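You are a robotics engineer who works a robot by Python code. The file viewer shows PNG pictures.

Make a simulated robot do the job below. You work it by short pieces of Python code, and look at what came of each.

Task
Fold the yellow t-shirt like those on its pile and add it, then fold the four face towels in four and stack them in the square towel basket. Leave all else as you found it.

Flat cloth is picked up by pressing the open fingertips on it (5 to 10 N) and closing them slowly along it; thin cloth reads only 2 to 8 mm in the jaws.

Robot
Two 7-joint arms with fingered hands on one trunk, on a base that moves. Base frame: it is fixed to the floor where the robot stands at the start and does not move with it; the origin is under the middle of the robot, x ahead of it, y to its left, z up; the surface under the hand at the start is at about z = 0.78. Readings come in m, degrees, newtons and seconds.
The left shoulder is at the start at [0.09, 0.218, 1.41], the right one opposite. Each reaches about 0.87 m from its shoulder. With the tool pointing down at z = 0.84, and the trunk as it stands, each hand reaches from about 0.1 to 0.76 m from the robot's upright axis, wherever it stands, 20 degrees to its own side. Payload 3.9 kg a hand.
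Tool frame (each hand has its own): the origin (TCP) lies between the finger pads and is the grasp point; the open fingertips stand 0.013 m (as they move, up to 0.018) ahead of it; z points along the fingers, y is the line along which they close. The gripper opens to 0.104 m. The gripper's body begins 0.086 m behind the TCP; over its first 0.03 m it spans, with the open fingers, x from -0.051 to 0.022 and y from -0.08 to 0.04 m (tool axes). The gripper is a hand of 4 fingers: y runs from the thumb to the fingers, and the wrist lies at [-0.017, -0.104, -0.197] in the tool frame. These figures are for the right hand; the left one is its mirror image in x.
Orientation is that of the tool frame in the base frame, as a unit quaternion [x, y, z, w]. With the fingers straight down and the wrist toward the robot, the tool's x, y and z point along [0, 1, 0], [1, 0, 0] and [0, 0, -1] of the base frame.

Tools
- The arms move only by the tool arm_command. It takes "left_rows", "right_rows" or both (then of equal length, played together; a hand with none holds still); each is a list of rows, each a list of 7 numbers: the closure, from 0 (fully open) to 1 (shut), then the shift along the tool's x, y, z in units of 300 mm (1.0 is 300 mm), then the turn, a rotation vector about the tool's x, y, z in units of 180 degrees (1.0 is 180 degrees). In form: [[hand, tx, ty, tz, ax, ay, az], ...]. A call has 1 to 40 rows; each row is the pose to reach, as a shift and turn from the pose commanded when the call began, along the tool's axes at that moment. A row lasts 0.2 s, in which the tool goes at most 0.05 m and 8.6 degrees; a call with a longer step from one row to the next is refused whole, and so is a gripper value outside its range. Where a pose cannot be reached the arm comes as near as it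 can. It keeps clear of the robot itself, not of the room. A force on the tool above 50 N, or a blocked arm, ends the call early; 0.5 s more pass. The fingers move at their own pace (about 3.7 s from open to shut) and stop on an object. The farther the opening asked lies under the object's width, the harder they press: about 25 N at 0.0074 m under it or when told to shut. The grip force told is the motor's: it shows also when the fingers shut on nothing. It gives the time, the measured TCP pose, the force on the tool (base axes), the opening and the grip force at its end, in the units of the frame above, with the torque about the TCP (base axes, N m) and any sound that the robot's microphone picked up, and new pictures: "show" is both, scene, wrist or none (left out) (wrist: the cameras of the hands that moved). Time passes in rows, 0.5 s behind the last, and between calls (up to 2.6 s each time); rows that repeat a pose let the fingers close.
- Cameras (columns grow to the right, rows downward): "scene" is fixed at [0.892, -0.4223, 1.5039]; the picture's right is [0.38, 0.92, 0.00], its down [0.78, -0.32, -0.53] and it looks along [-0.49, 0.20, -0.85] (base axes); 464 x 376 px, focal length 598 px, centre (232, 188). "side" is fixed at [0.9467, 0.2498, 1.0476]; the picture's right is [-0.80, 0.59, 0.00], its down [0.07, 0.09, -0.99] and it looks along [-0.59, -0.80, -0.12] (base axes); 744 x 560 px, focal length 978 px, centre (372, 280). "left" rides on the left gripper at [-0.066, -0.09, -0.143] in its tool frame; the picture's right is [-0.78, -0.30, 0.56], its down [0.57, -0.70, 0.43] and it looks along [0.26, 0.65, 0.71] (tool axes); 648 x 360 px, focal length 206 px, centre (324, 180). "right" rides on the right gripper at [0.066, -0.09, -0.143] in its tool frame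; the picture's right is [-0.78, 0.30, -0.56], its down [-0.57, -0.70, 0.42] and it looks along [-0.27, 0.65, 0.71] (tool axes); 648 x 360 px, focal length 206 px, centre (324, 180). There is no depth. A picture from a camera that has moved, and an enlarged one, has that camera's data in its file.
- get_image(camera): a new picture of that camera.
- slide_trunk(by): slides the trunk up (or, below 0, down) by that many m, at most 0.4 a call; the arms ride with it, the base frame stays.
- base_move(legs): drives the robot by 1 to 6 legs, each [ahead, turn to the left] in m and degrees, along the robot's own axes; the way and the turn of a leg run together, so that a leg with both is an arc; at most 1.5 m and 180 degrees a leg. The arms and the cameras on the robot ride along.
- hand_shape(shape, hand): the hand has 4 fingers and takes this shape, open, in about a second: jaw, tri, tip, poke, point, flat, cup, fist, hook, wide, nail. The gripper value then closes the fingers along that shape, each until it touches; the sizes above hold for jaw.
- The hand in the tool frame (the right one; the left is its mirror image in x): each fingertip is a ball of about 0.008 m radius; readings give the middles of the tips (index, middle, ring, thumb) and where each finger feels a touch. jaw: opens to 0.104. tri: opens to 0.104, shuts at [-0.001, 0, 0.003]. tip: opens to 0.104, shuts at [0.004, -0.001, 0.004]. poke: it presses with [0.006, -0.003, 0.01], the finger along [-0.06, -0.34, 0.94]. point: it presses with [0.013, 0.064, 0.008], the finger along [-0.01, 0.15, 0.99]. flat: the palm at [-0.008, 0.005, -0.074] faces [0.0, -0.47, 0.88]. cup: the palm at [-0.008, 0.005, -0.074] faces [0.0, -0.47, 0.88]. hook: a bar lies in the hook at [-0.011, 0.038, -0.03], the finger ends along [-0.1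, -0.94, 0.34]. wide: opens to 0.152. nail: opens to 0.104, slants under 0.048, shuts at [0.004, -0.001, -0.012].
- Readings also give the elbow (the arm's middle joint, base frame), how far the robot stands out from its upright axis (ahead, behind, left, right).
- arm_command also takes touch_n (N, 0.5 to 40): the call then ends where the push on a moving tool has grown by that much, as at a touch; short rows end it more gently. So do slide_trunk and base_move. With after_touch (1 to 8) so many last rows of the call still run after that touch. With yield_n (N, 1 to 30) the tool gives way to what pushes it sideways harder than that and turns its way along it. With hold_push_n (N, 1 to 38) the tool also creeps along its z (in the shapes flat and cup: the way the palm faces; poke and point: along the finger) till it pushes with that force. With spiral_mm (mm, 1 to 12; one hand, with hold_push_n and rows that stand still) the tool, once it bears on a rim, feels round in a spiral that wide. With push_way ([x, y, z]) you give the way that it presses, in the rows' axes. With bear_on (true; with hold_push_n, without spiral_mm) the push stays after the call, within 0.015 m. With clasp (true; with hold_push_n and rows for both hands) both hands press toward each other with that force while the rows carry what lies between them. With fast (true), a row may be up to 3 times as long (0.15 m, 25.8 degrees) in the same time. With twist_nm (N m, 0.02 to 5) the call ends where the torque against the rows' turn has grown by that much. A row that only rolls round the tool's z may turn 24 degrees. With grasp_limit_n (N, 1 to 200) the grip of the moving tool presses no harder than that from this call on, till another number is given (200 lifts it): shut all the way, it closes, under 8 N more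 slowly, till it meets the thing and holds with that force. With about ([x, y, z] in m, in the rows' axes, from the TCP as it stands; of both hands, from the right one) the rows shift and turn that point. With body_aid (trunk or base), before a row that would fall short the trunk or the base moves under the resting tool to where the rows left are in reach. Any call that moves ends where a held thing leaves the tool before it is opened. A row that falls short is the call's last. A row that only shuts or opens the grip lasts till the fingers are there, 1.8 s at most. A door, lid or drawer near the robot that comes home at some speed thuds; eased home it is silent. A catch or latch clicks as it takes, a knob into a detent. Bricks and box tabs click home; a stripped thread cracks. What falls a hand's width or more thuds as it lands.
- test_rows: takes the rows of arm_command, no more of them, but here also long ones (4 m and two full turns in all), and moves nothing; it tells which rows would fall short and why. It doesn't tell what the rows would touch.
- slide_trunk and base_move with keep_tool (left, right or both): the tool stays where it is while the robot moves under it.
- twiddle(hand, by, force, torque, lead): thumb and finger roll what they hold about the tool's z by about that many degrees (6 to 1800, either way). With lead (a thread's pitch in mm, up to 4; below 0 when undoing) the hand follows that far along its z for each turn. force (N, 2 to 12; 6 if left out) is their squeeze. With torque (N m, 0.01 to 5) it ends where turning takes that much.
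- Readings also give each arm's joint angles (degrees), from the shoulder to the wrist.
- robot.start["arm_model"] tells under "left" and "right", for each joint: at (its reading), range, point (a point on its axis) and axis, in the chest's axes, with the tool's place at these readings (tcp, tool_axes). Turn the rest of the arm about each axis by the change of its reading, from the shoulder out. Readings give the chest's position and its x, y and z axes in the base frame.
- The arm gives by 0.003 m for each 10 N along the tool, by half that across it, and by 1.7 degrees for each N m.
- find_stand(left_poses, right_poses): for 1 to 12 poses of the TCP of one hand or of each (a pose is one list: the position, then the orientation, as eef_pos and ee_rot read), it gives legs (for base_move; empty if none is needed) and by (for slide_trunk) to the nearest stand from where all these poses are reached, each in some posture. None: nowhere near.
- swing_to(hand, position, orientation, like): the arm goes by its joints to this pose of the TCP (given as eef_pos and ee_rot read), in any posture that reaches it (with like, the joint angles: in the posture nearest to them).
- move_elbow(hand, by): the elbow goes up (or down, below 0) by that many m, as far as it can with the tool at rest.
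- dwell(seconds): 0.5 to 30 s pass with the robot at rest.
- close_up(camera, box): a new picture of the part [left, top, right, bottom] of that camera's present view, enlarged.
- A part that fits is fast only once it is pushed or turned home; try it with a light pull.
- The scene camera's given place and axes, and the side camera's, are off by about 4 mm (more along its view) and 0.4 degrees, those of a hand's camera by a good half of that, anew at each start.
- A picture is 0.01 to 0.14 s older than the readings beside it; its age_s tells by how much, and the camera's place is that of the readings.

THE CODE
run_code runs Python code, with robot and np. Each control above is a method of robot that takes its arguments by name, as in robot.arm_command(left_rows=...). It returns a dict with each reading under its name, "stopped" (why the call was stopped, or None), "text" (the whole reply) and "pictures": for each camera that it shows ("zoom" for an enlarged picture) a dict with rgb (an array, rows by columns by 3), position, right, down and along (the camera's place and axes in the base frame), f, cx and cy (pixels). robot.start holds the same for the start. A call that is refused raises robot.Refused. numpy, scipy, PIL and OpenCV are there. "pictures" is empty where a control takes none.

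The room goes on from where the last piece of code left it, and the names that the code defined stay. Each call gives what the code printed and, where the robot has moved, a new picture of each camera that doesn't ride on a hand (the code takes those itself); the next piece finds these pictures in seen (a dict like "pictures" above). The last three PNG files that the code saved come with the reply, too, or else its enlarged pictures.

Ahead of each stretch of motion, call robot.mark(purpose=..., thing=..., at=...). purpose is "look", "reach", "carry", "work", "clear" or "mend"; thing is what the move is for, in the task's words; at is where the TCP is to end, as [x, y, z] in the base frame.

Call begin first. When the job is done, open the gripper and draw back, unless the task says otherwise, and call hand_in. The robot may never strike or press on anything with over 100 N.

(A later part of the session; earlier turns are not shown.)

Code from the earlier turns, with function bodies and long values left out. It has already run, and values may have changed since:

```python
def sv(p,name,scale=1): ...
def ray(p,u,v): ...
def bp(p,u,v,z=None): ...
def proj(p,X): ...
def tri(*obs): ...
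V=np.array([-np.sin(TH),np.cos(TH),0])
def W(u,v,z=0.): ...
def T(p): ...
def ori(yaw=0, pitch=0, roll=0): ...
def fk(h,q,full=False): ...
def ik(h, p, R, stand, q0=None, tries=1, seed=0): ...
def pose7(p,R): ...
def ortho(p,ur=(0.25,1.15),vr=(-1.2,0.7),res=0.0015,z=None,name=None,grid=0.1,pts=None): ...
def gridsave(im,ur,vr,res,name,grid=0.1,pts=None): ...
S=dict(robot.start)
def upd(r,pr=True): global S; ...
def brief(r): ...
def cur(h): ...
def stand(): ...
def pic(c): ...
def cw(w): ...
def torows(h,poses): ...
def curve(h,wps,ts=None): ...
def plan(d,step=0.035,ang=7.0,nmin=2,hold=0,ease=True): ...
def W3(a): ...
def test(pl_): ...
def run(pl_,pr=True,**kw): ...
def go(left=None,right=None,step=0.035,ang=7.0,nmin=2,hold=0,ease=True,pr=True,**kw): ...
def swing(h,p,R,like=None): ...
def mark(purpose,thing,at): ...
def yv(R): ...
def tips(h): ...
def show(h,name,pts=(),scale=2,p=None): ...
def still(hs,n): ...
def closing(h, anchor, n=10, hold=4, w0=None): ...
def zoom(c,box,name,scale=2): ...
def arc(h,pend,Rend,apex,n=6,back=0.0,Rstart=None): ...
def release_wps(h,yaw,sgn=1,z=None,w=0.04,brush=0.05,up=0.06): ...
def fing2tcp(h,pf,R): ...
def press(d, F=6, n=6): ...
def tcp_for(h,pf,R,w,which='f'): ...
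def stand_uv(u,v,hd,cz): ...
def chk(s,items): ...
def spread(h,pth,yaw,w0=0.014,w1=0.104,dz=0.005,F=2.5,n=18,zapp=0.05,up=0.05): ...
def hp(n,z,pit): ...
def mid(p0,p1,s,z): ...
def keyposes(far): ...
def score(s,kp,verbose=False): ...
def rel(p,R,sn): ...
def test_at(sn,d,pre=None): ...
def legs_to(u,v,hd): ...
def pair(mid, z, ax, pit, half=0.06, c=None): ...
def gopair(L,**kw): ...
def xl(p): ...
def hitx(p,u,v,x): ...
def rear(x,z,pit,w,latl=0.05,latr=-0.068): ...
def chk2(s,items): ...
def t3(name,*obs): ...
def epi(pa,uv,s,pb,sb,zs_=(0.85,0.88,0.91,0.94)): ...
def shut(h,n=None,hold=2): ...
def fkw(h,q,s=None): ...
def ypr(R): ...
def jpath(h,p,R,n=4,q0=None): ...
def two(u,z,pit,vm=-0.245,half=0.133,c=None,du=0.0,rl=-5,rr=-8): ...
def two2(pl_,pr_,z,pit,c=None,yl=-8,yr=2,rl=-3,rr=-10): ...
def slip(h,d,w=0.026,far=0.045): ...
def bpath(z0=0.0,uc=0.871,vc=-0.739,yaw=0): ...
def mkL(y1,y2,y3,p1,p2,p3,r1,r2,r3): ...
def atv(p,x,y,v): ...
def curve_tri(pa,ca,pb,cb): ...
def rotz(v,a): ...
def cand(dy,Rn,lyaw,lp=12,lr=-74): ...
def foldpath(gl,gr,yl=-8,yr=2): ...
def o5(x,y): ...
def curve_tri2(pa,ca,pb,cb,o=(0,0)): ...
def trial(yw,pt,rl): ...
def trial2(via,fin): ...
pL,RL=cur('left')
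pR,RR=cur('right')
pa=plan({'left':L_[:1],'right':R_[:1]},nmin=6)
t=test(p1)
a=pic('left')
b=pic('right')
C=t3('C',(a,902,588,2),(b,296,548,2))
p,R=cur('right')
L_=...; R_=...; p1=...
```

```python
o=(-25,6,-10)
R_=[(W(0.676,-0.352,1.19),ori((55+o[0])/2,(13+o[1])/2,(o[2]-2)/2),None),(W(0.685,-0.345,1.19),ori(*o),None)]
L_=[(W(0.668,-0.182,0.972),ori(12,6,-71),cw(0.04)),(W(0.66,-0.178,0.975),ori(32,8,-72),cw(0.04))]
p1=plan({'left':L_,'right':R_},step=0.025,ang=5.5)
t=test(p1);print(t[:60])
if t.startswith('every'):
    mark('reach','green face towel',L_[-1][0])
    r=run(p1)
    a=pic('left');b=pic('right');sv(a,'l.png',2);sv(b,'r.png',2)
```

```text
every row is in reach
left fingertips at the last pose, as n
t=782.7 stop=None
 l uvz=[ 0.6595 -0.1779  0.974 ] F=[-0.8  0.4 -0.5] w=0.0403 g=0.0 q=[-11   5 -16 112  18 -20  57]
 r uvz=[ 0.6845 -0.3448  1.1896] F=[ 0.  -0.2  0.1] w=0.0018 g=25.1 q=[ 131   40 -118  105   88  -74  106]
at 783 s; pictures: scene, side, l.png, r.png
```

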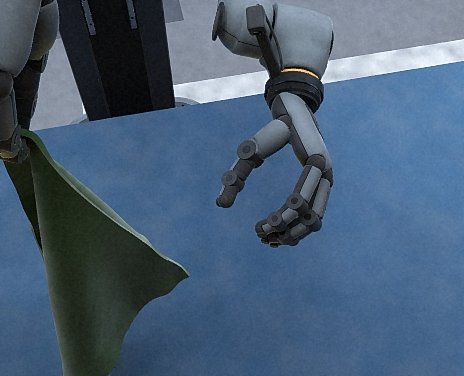

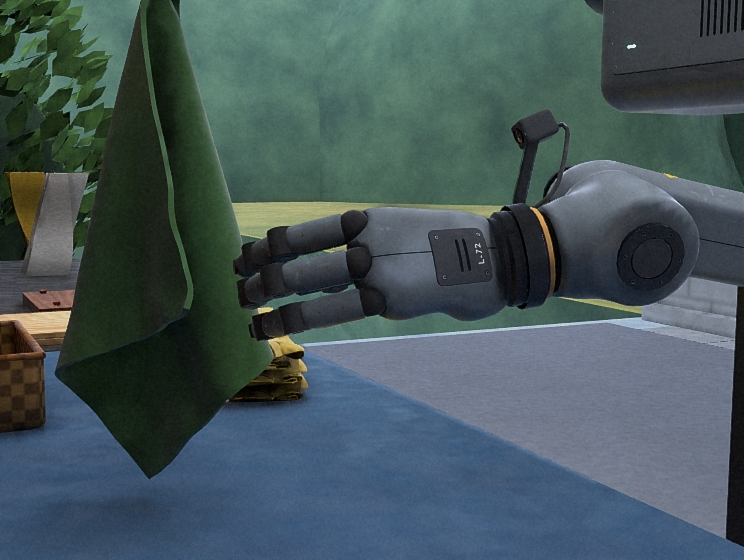

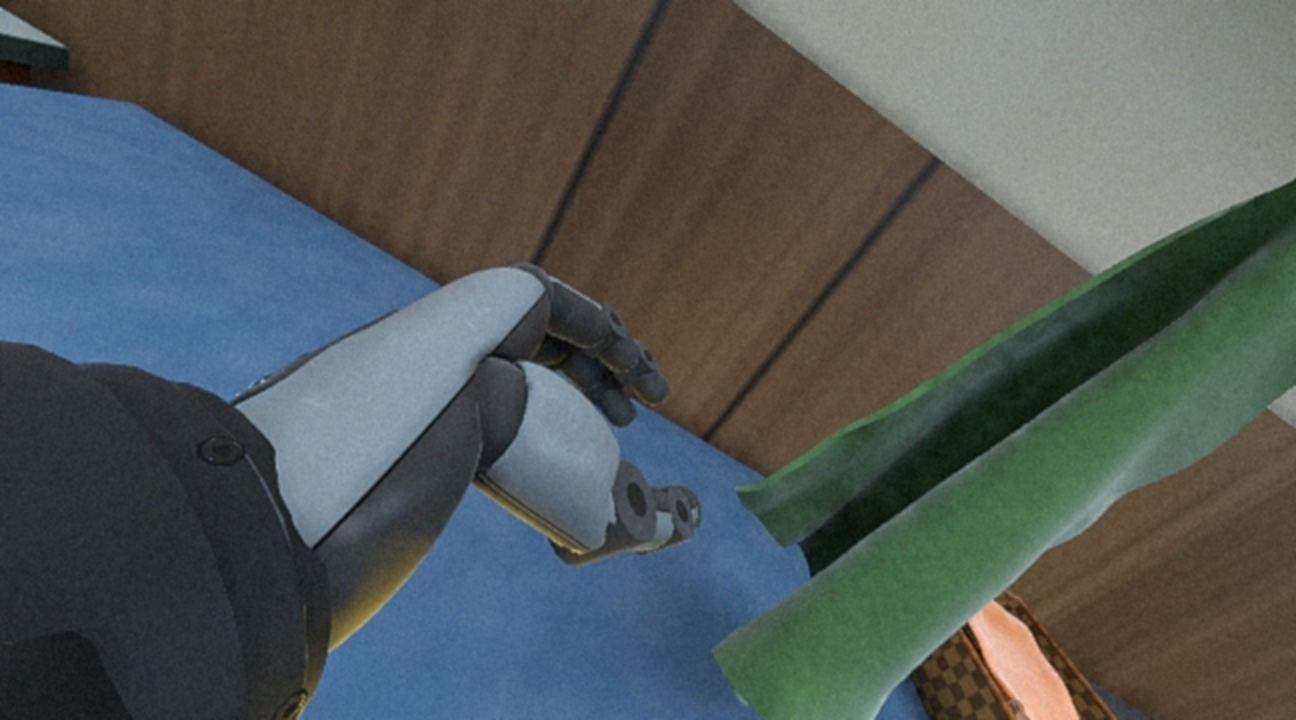

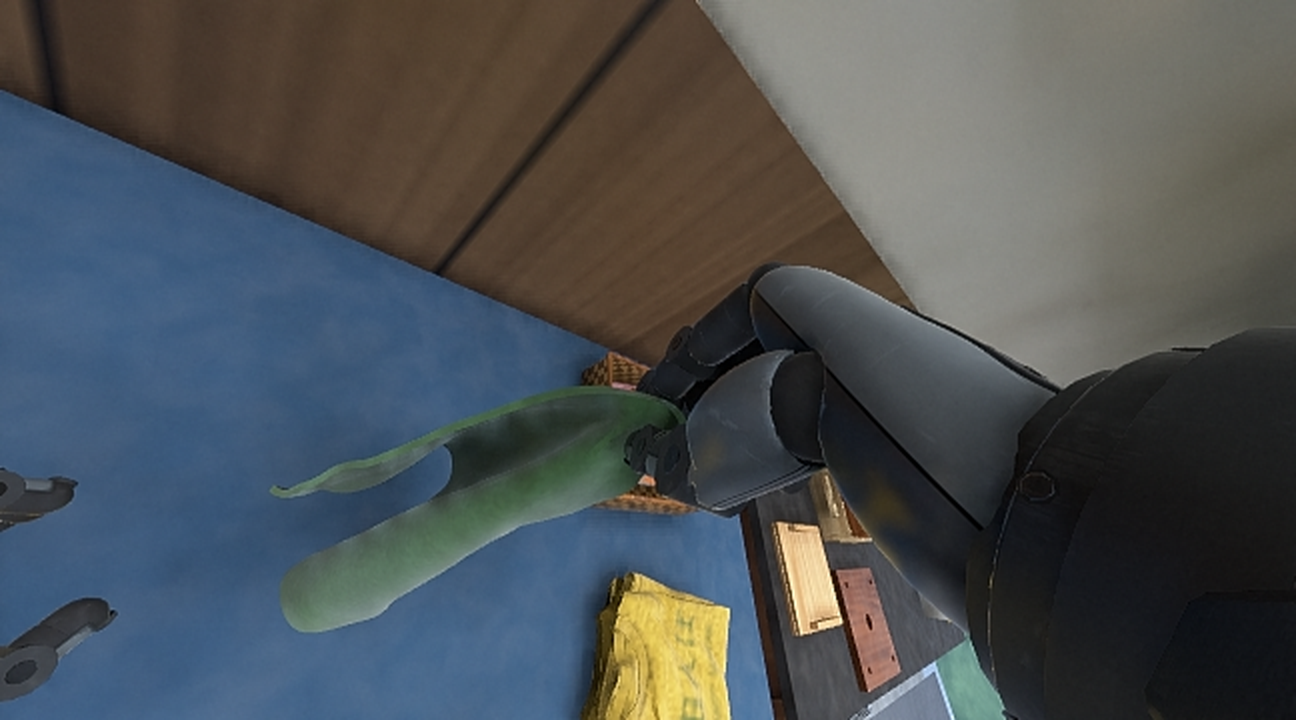

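```python
zs=zoom('scene',(110,200,250,330),'zs.png',2);zd=zoom('side',(110,230,260,380),'zd.png',2);zl=zoom('left',(320,170,460,310),'zl.png',2);b=pic('right')
```

```text
at 787 s; pictures: zs.png, zd.png, zl.png
```

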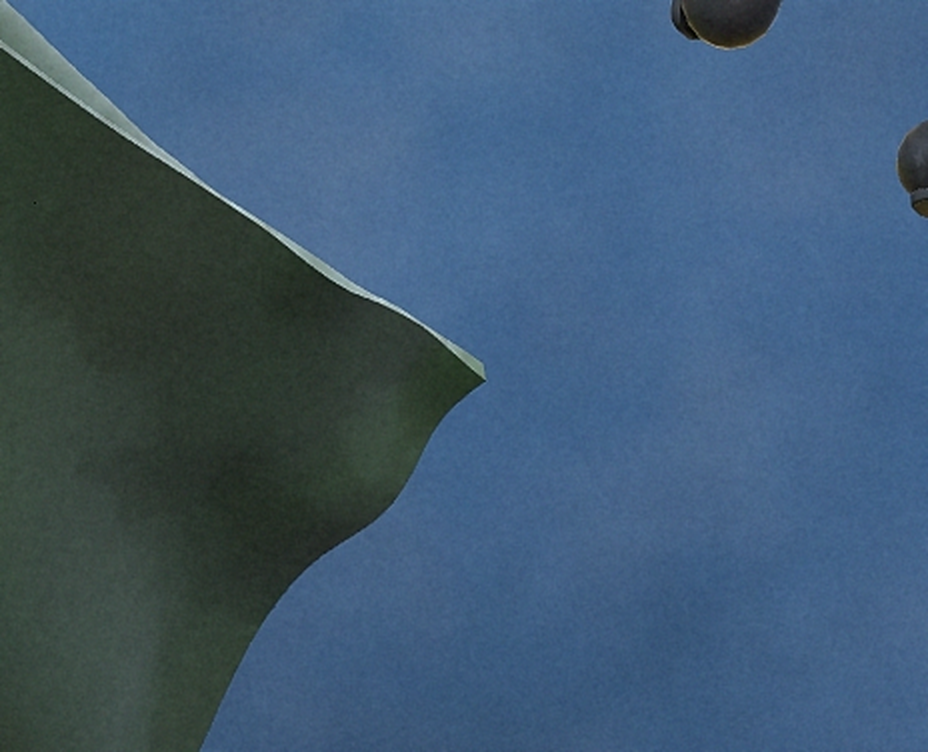

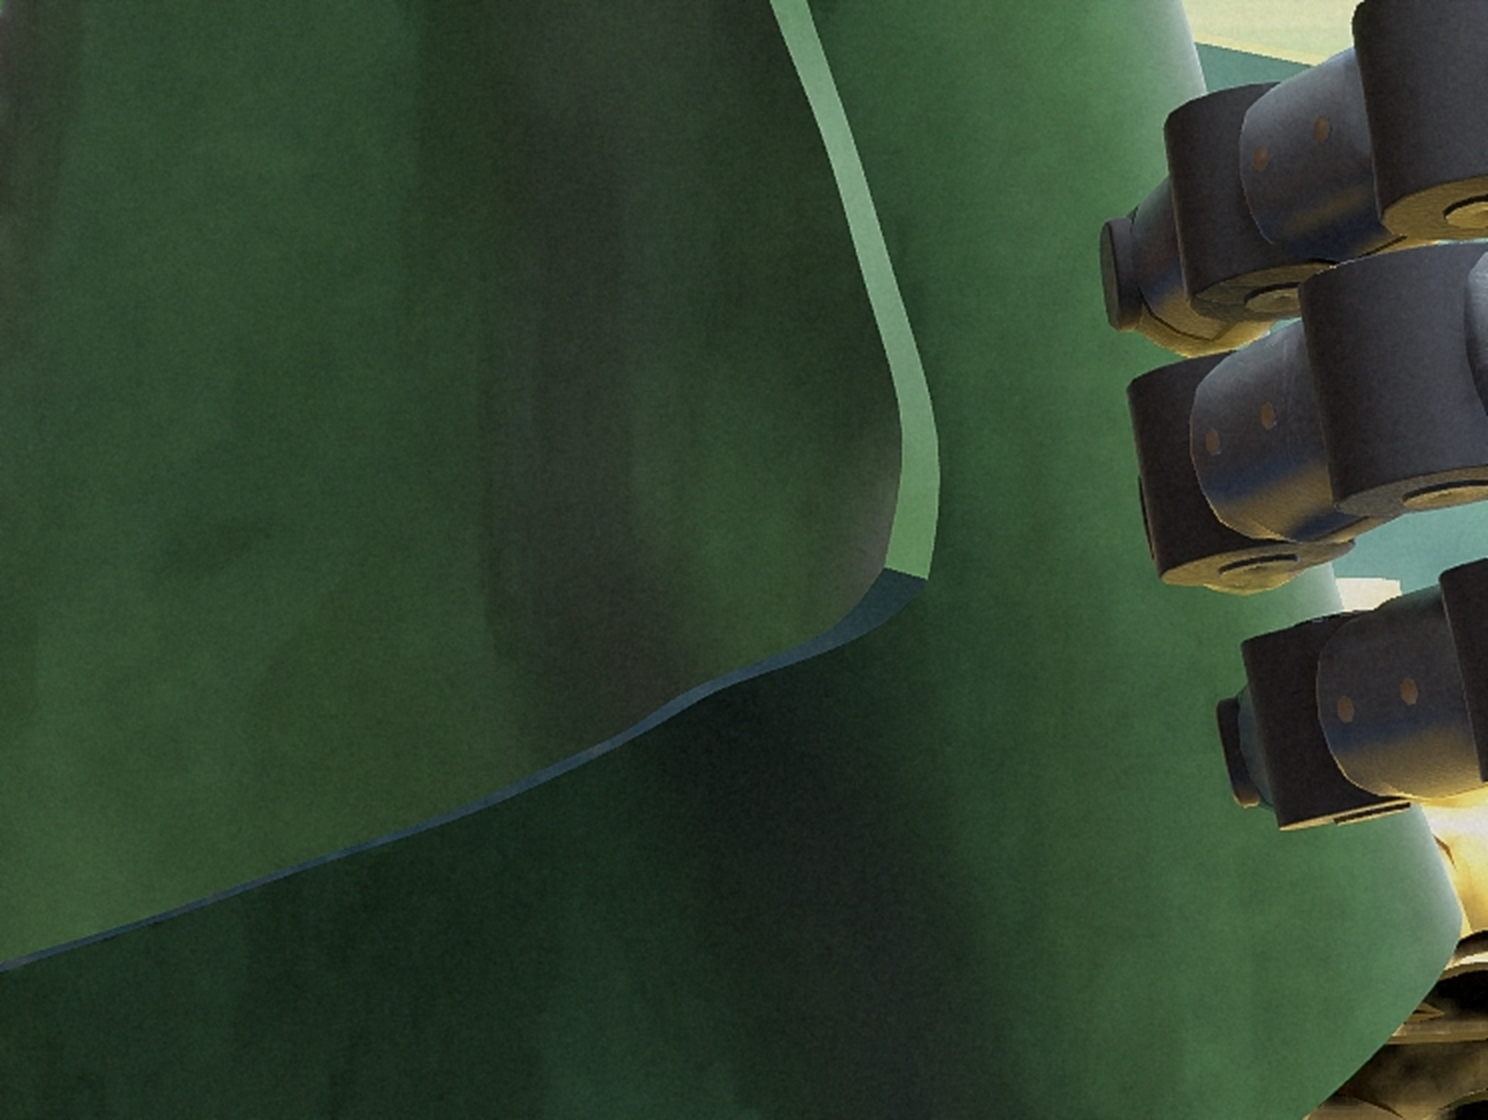

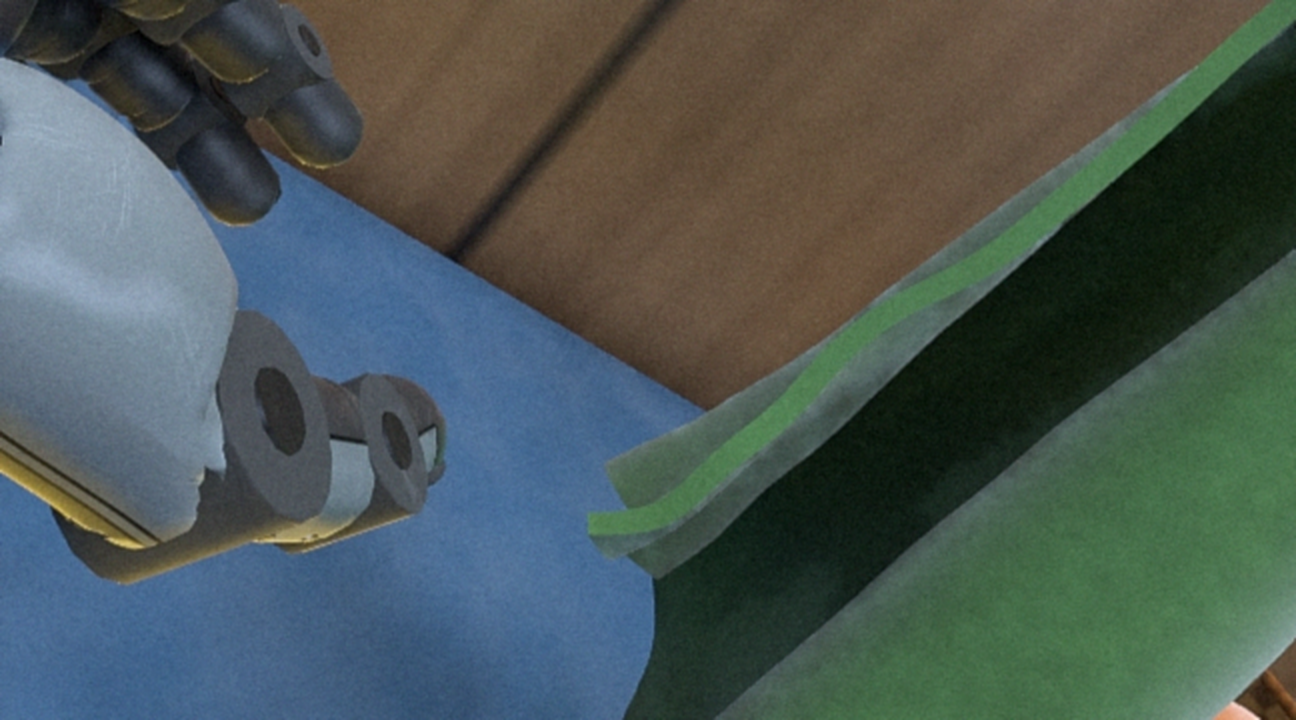

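```python
C=t3('C s+d',(zs,484,372,2),(zd,907,574,2))
C=t3('C s+l',(zs,484,372,2),(zl,588,524,2))
C=t3('C d+l',(zd,907,574,2),(zl,588,524,2))
print('bottom');curve_tri(zs,[(450,410),(420,460),(385,510),(320,556),(260,625),(205,740)],zd,[(900,578),(830,640),(700,690),(600,745),(450,812),(200,902),(0,965)])
print('side');curve_tri(zs,[(450,345),(400,310),(350,285),(270,228)],zd,[(907,574),(920,480),(912,380),(860,220),(790,0)])
ims=[]
for i in range(4):
    q=robot.close_up(camera='scene',box=[110,200,250,330])['pictures']['zoom'];g=q['rgb'].astype(int);m=(g[...,1]>g[...,2]+2)&(np.arange(g.shape[1])[None]<320);ys,xs=np.nonzero(m);k=np.argmax(xs);print(xs[k]*2,ys[k]*2)
    robot.get_image(camera='left')
```

```text
C s+d [ 0.688 -0.253  0.948] 3.2
C s+l [ 0.68  -0.258  0.939] 14.6
C d+l [ 0.683 -0.266  0.942] 19.8
bottom
(450, 410) [ 0.691 -0.26   0.943] 0.3
(420, 460) [ 0.697 -0.267  0.938] 0.1
(385, 510) [ 0.704 -0.275  0.934] 0.6
(320, 556) [ 0.707 -0.287  0.929] 0.2
(260, 625) [ 0.715 -0.3    0.922] 0.9
(205, 740) [ 0.731 -0.313  0.914] 0.2
side
(450, 345) [ 0.686 -0.258  0.958] 0.2
(400, 310) [ 0.69  -0.265  0.982] 0.2
(350, 285) [ 0.693 -0.272  1.001] 1.3
(270, 228) [ 0.686 -0.284  1.002] 21.6
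460 270
456 264
452 262
450 262
at 790 s; pictures: 1104_zoom.png, 1106_zoom.png, 1108_zoom.png
```

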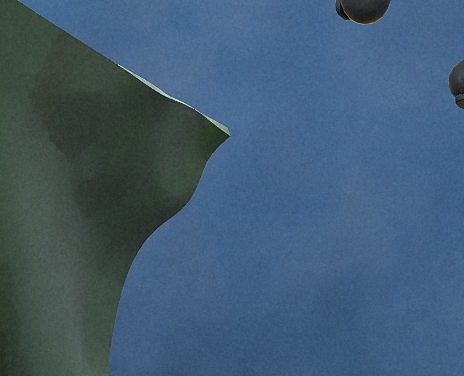

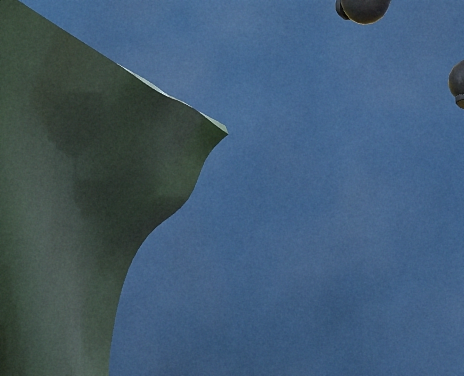

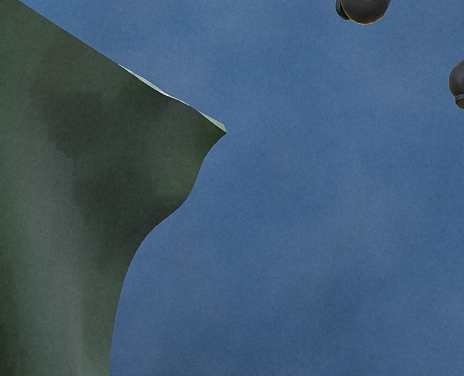

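```python
def tipx():
    q=robot.get_image(camera='scene')['pictures']['scene'];g=q['rgb'].astype(int)[215:330,110:215];m=(g[...,1]>g[...,2]+2);ys,xs=np.nonzero(m);k=np.argmax(xs);return xs[k]+110,ys[k]+215
for i in range(10):
    upd(robot.dwell(seconds=0.5),False);print(tipx(),end=' ')
zs=zoom('scene',(110,200,250,330),'zs.png',2);zd=zoom('side',(130,230,280,380),'zd.png',1.5);zl=zoom('left',(320,170,460,310),'zl.png',2)
```

```text
(np.int64(173), np.int64(248)) (np.int64(180), np.int64(256)) (np.int64(182), np.int64(260)) (np.int64(182), np.int64(259)) (np.int64(181), np.int64(258)) (np.int64(177), np.int64(253)) (np.int64(177), np.int64(250)) (np.int64(177), np.int64(247)) (np.int64(176), np.int64(249)) (np.int64(179), np.int64(254))
at 796 s; pictures: scene, side, zs.png, zd.png, zl.png
```

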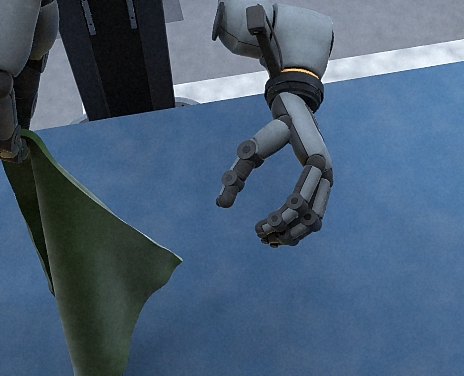

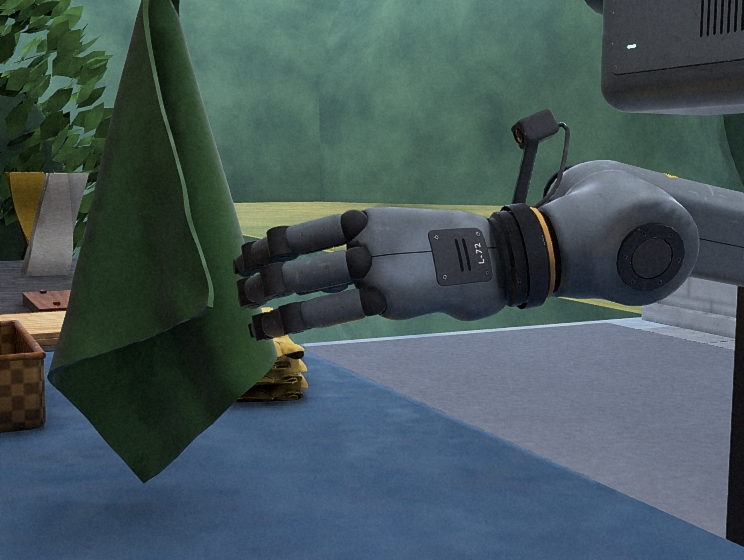

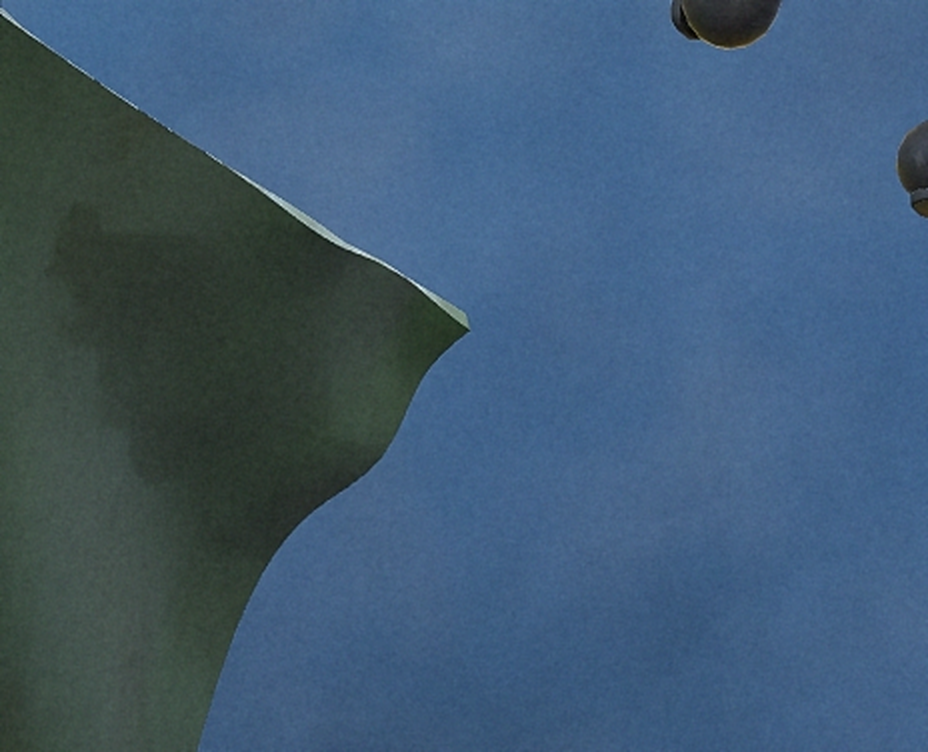

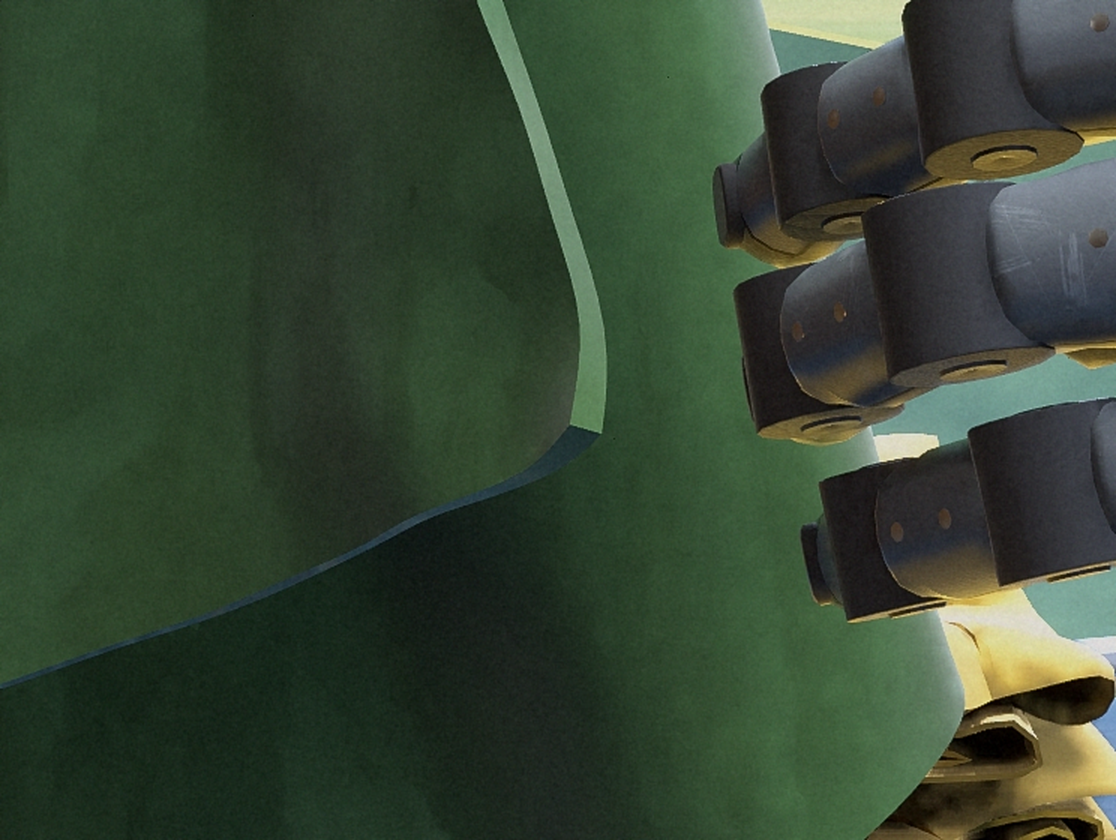

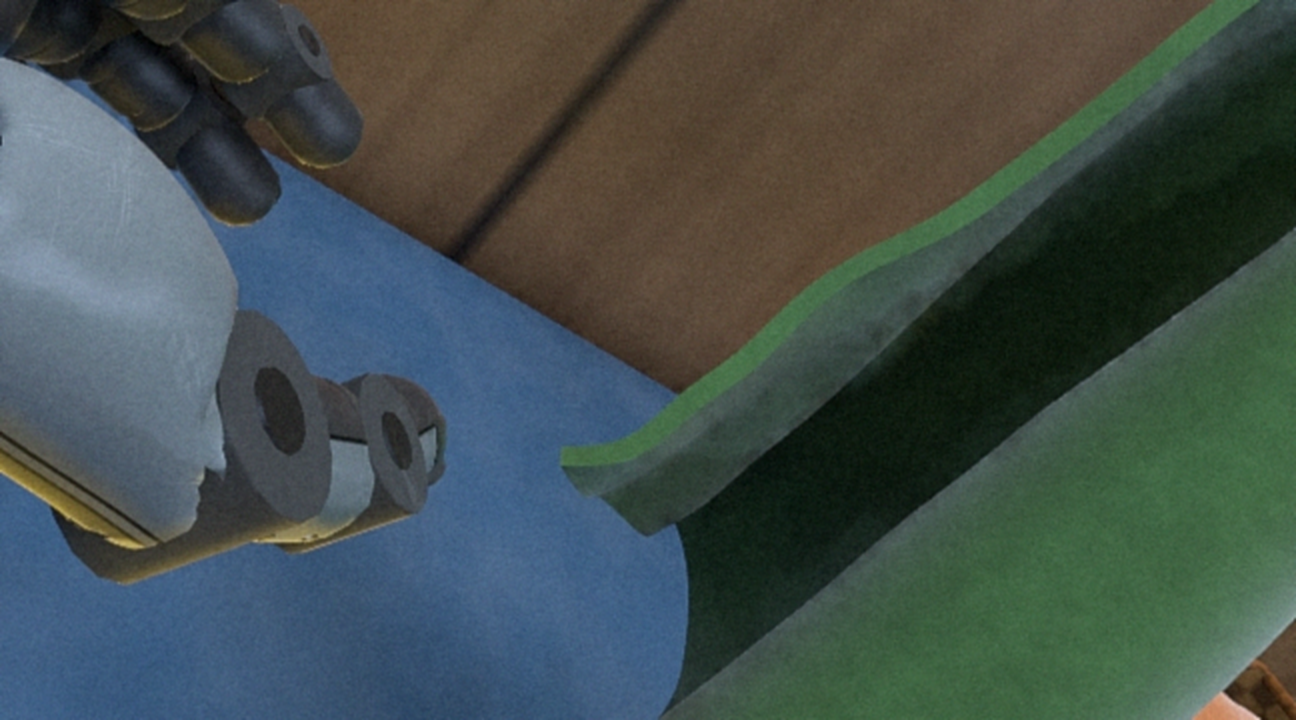

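```python
C=t3('C s+d',(zs,468,325,2),(zd,586,429,1.5));t3('C s+l',(zs,468,325,2),(zl,560,457,2));t3('C d+l',(zd,586,429,1.5),(zl,560,457,2))
C=W(0.683,-0.251,0.946)
Lg=ori(33,6,-72);G=C-Lg.apply([0.018,0,-0.017]);zt=Lg.apply([0,0,1]);pre=G-0.048*zt
print(T(G),T(pre))
p1=plan({'left':[(pre,Lg,cw(0.046))]},step=0.02)
t=test(p1);print(t[:60])
if t.startswith('every'):
    mark('reach','green face towel',G)
    r=run(p1)
    zs=zoom('scene',(130,190,270,320),'zs.png',2);zd=zoom('side',(130,230,280,380),'zd.png',1.5);zl=zoom('left',(270,150,410,290),'zl.png',2)
```

```text
C s+d [ 0.683 -0.255  0.949] 17.7
C s+l [ 0.68  -0.252  0.949] 7.0
C d+l [ 0.686 -0.253  0.947] 5.4
[ 0.69379494 -0.26990005  0.95780073] [ 0.66763146 -0.23245858  0.97255229]
every row is in reach
left fingertips at the last pose, as n
t=797.8 stop=None
 l uvz=[ 0.6673 -0.2335  0.9731] F=[-0.5  0.3 -0.2] w=0.0454 g=0.1 q=[ -9  -5 -19 107   3 -21  64]
 r uvz=[ 0.6842 -0.3449  1.1895] F=[ 0.  -0.4  0. ] w=0.0018 g=25.2 q=[ 131   40 -118  105   88  -74  106]
at 798 s; pictures: scene, side, zs.png, zd.png, zl.png
```

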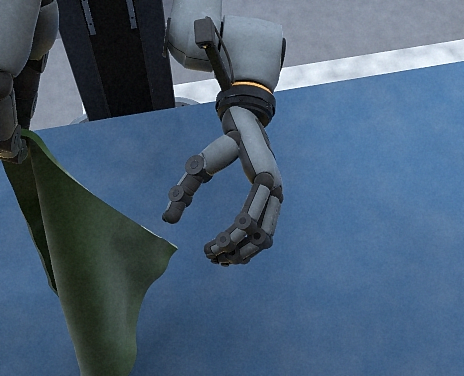

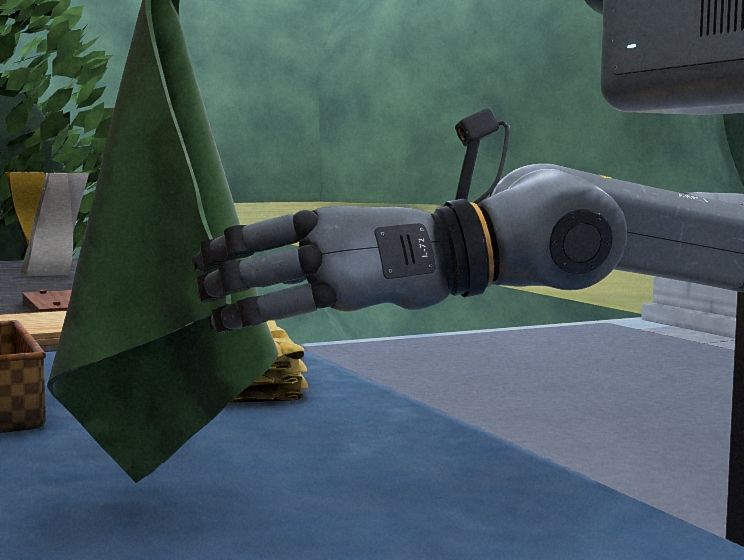

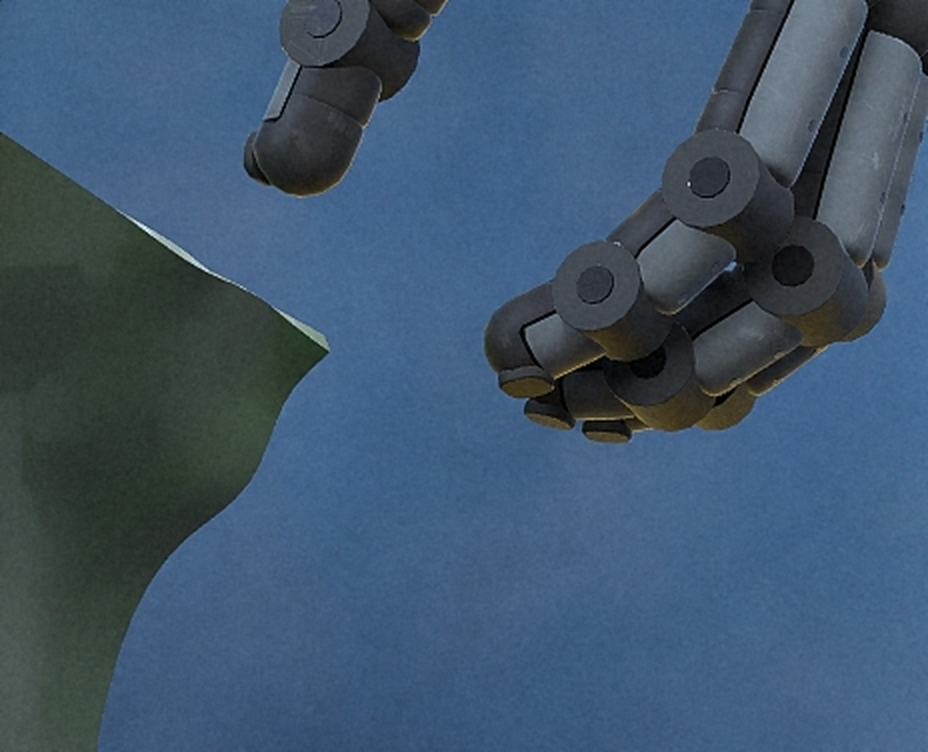

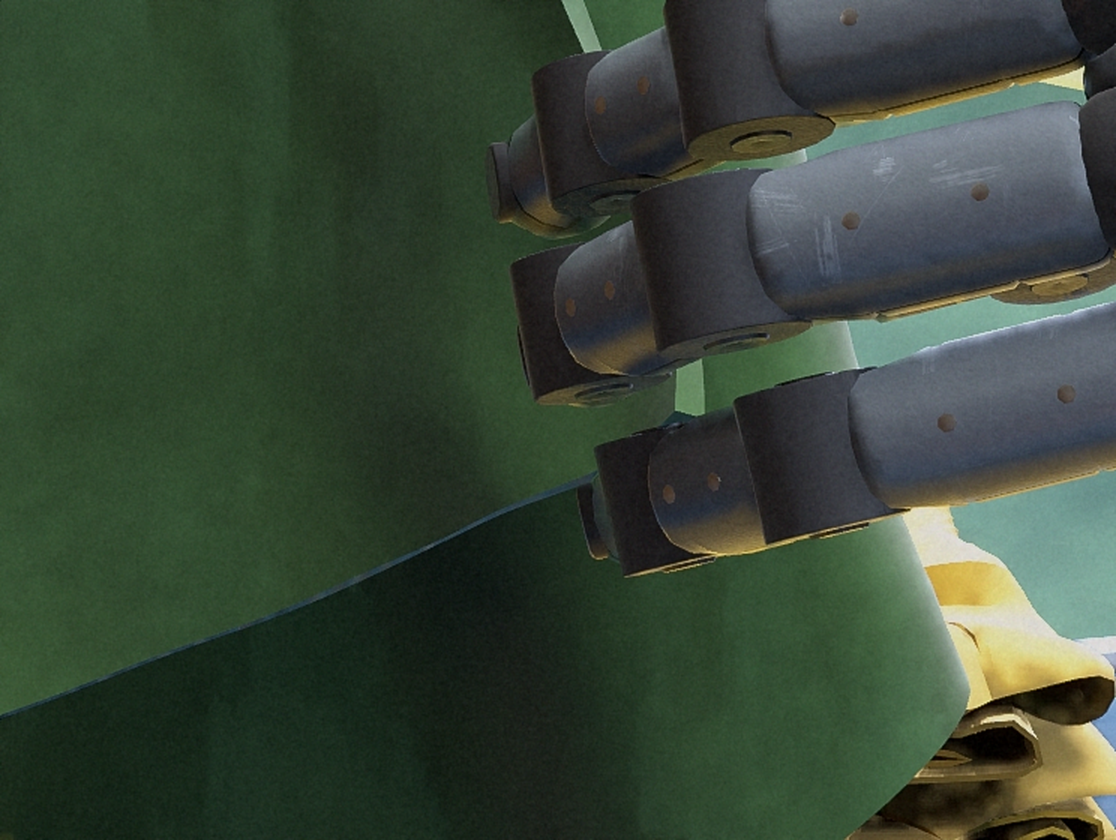

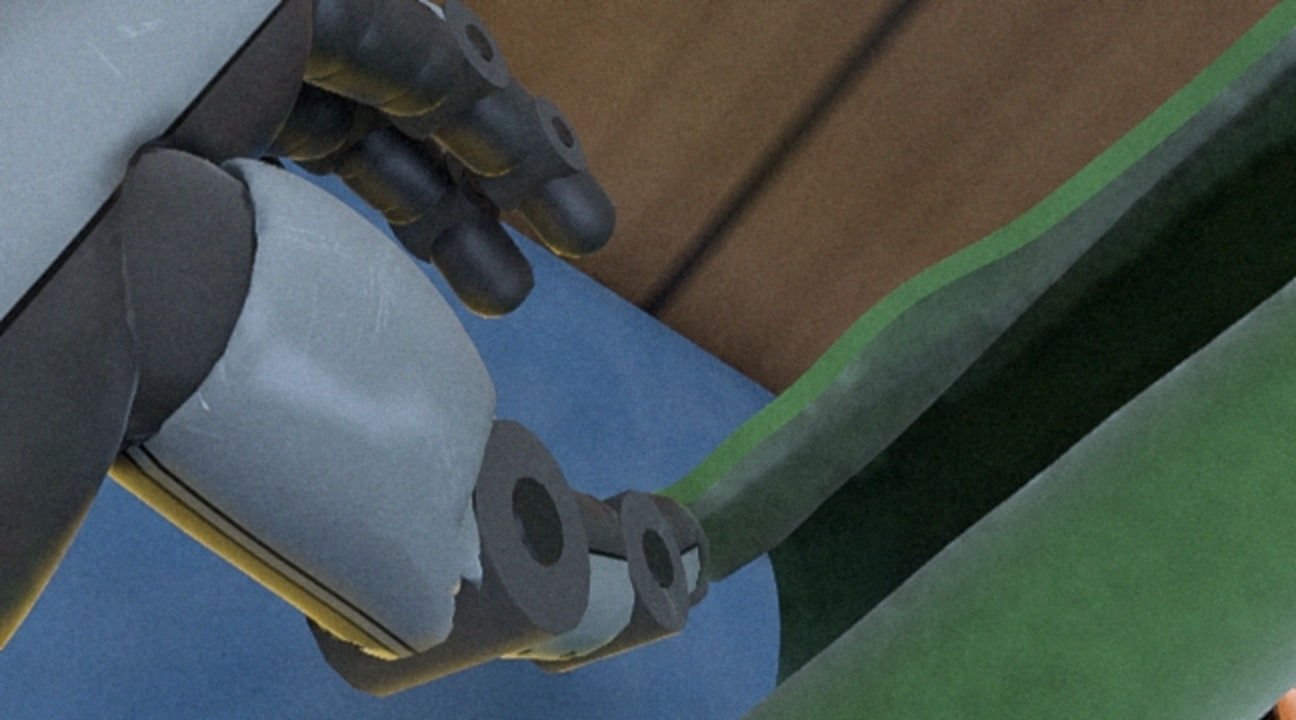

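```python
C=t3('C s+d',(zs,326,345,2),(zd,690,413,1.5))
I=t3('idx s+d',(zs,528,340,2),(zd,548,183,1.5));I2=t3('idx s+l',(zs,528,340,2),(zl,575,215,2));Th=t3('th s+l',(zs,305,148,2),(zl,665,545,2))
print(np.round([T(x) for x in tips('left')],3))
p,R=cur('left');print(np.round(R.inv().apply(C-p),3), np.round(R.inv().apply(C-I)+np.array(S['left_fingertips'])[0],3))
```

```text
C s+d [ 0.671 -0.258  0.949] 3.6
idx s+d [ 0.697 -0.225  0.983] 13.3
idx s+l [ 0.694 -0.224  0.983] 2.9
th s+l [ 0.642 -0.255  0.971] 0.8
[[ 0.696 -0.222  0.984]
 [ 0.694 -0.217  0.964]
 [ 0.69  -0.207  0.945]
 [ 0.642 -0.253  0.969]]
[ 0.015 -0.013  0.028] [ 0.016 -0.011  0.026]
at 798 s; pictures: none, as the robot has not moved
```

```python
G=p+R.apply([-0.003,-0.004,0.045])
p1=plan({'left':[(G,Lg,cw(0.04))]},step=0.018)
last=p1['left'][-1]
p1['left']+= [(G,Lg,last[2]+(1-last[2])*i/5) for i in range(1,6)]+[(G,Lg,1.0)]*3
t=test(p1);print(t[:60])
if t.startswith('every'):
    mark('reach','green face towel',G)
    r=run(p1)
    zs=zoom('scene',(110,190,250,320),'zs.png',2);zl=zoom('left',(270,150,410,290),'zl.png',2);sv(pic('right'),'r.png',2)
```

```text
every row is in reach
left fingertips at the last pose, as n
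t=802.8 stop=None
 l uvz=[ 0.6893 -0.2709  0.962 ] F=[-0.4  0.2 -0.3] w=0.0050 g=24.6 q=[ -4  -8 -21  97  -8 -16  74]
 r uvz=[ 0.6843 -0.345   1.1895] F=[-0.1 -0.3 -0.1] w=0.0018 g=25.0 q=[ 131   40 -118  105   88  -74  105]
at 804 s; pictures: scene, side, zs.png, zl.png, r.png
```

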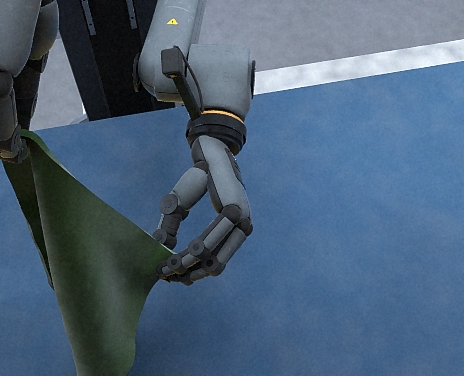

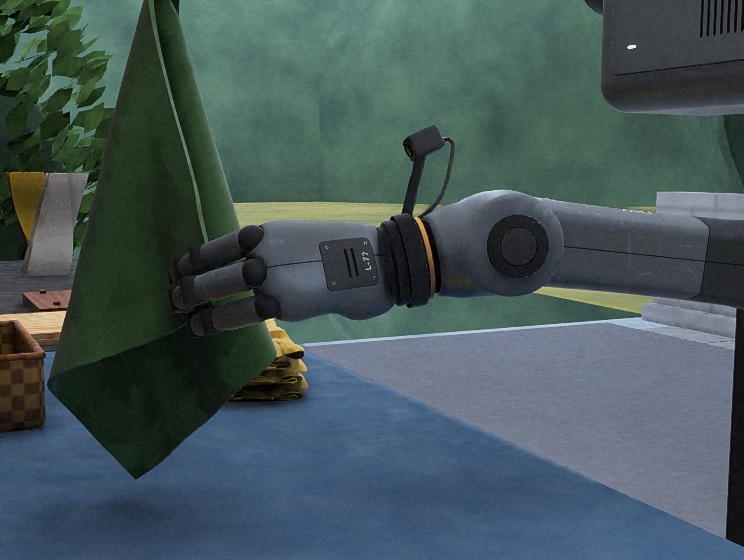

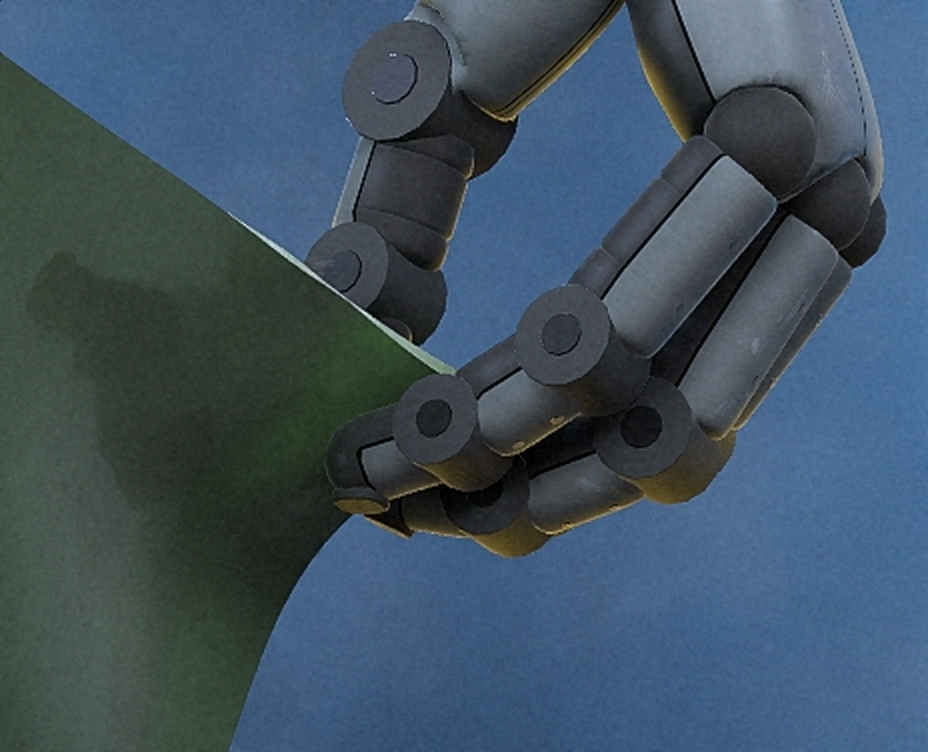

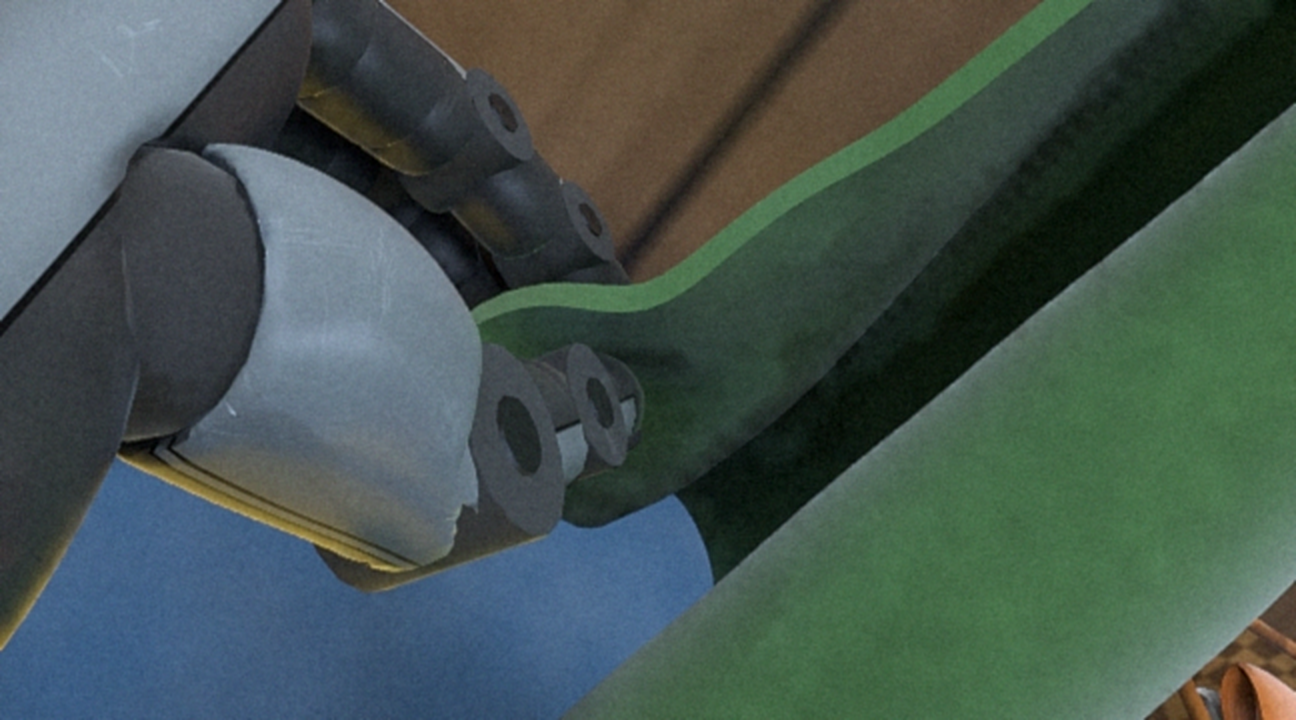

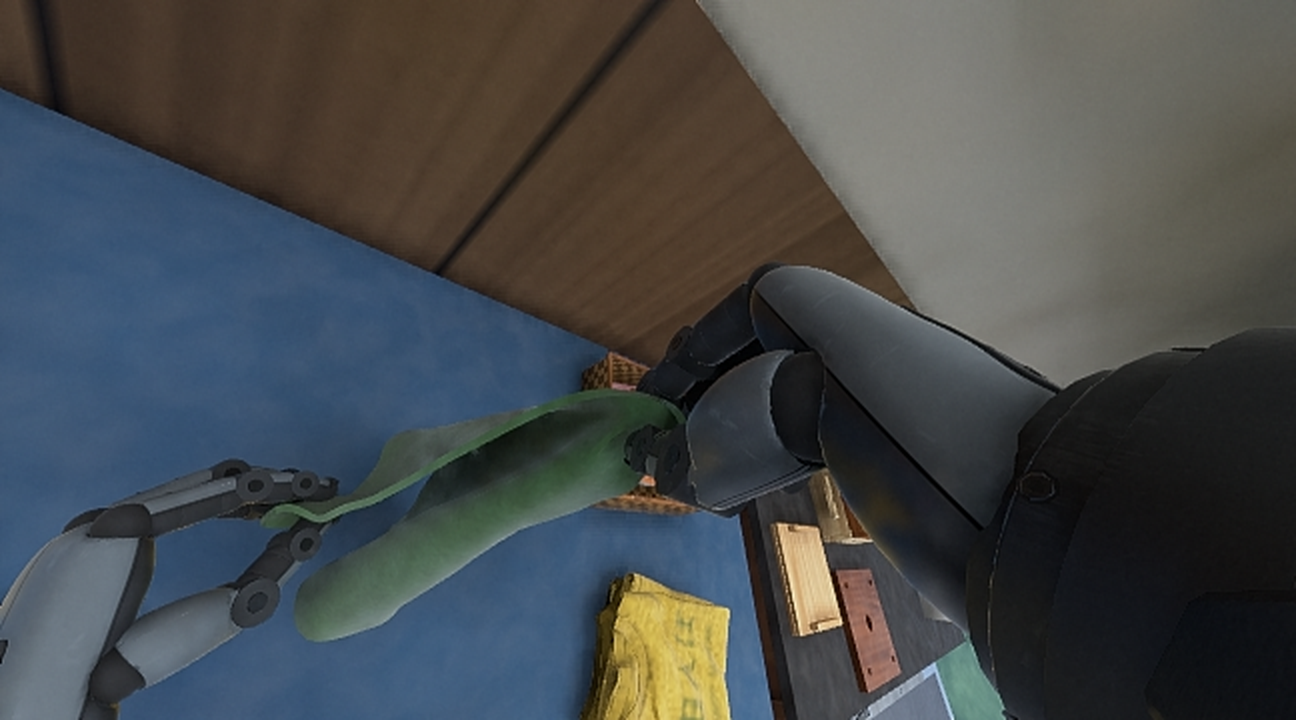

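```python
L_=[(W(0.692,-0.205,0.99),ori(20,8,-52),None),(W(0.70,-0.145,1.045),ori(5,10,-25),None),(W(0.71,-0.12,1.09),ori(-6,12,-4),None)]
R_=[(W(0.695,-0.355,1.172),ori(-15,8,-10),None),(W(0.705,-0.367,1.13),ori(-3,10,-10),None),(W(0.715,-0.371,1.093),ori(6,12,-10),None)]
p1=plan({'left':L_,'right':R_},step=0.025,ang=6.5)
print(np.round([np.linalg.norm(a[0]-b[0]) for a,b in zip(p1['left'],p1['right'])],3))
t=test(p1);print(t[:100])
if t.startswith('every'):
    mark('work','green face towel',L_[-1][0])
    r=run(p1)
    sv(pic('left'),'l.png',2);sv(pic('right'),'r.png',2)
```

```text
[0.239 0.238 0.237 0.236 0.235 0.235 0.235 0.236 0.238 0.241 0.244 0.249
 0.251]
every row is in reach
left fingertips at the last pose, as now bent (base frame): [[0.684, -0.252, 1
t=807.8 stop=None
 l uvz=[ 0.7089 -0.1201  1.0897] F=[-0.5  0.2 -0.3] w=0.0014 g=25.0 q=[ 33  52 -32 116  32 -69  49]
 r uvz=[ 0.7151 -0.3704  1.0931] F=[ 0.1 -0.2  0.4] w=0.0018 g=25.2 q=[ 116   52 -125  114   44  -52  103]
at 809 s; pictures: scene, side, l.png, r.png
```

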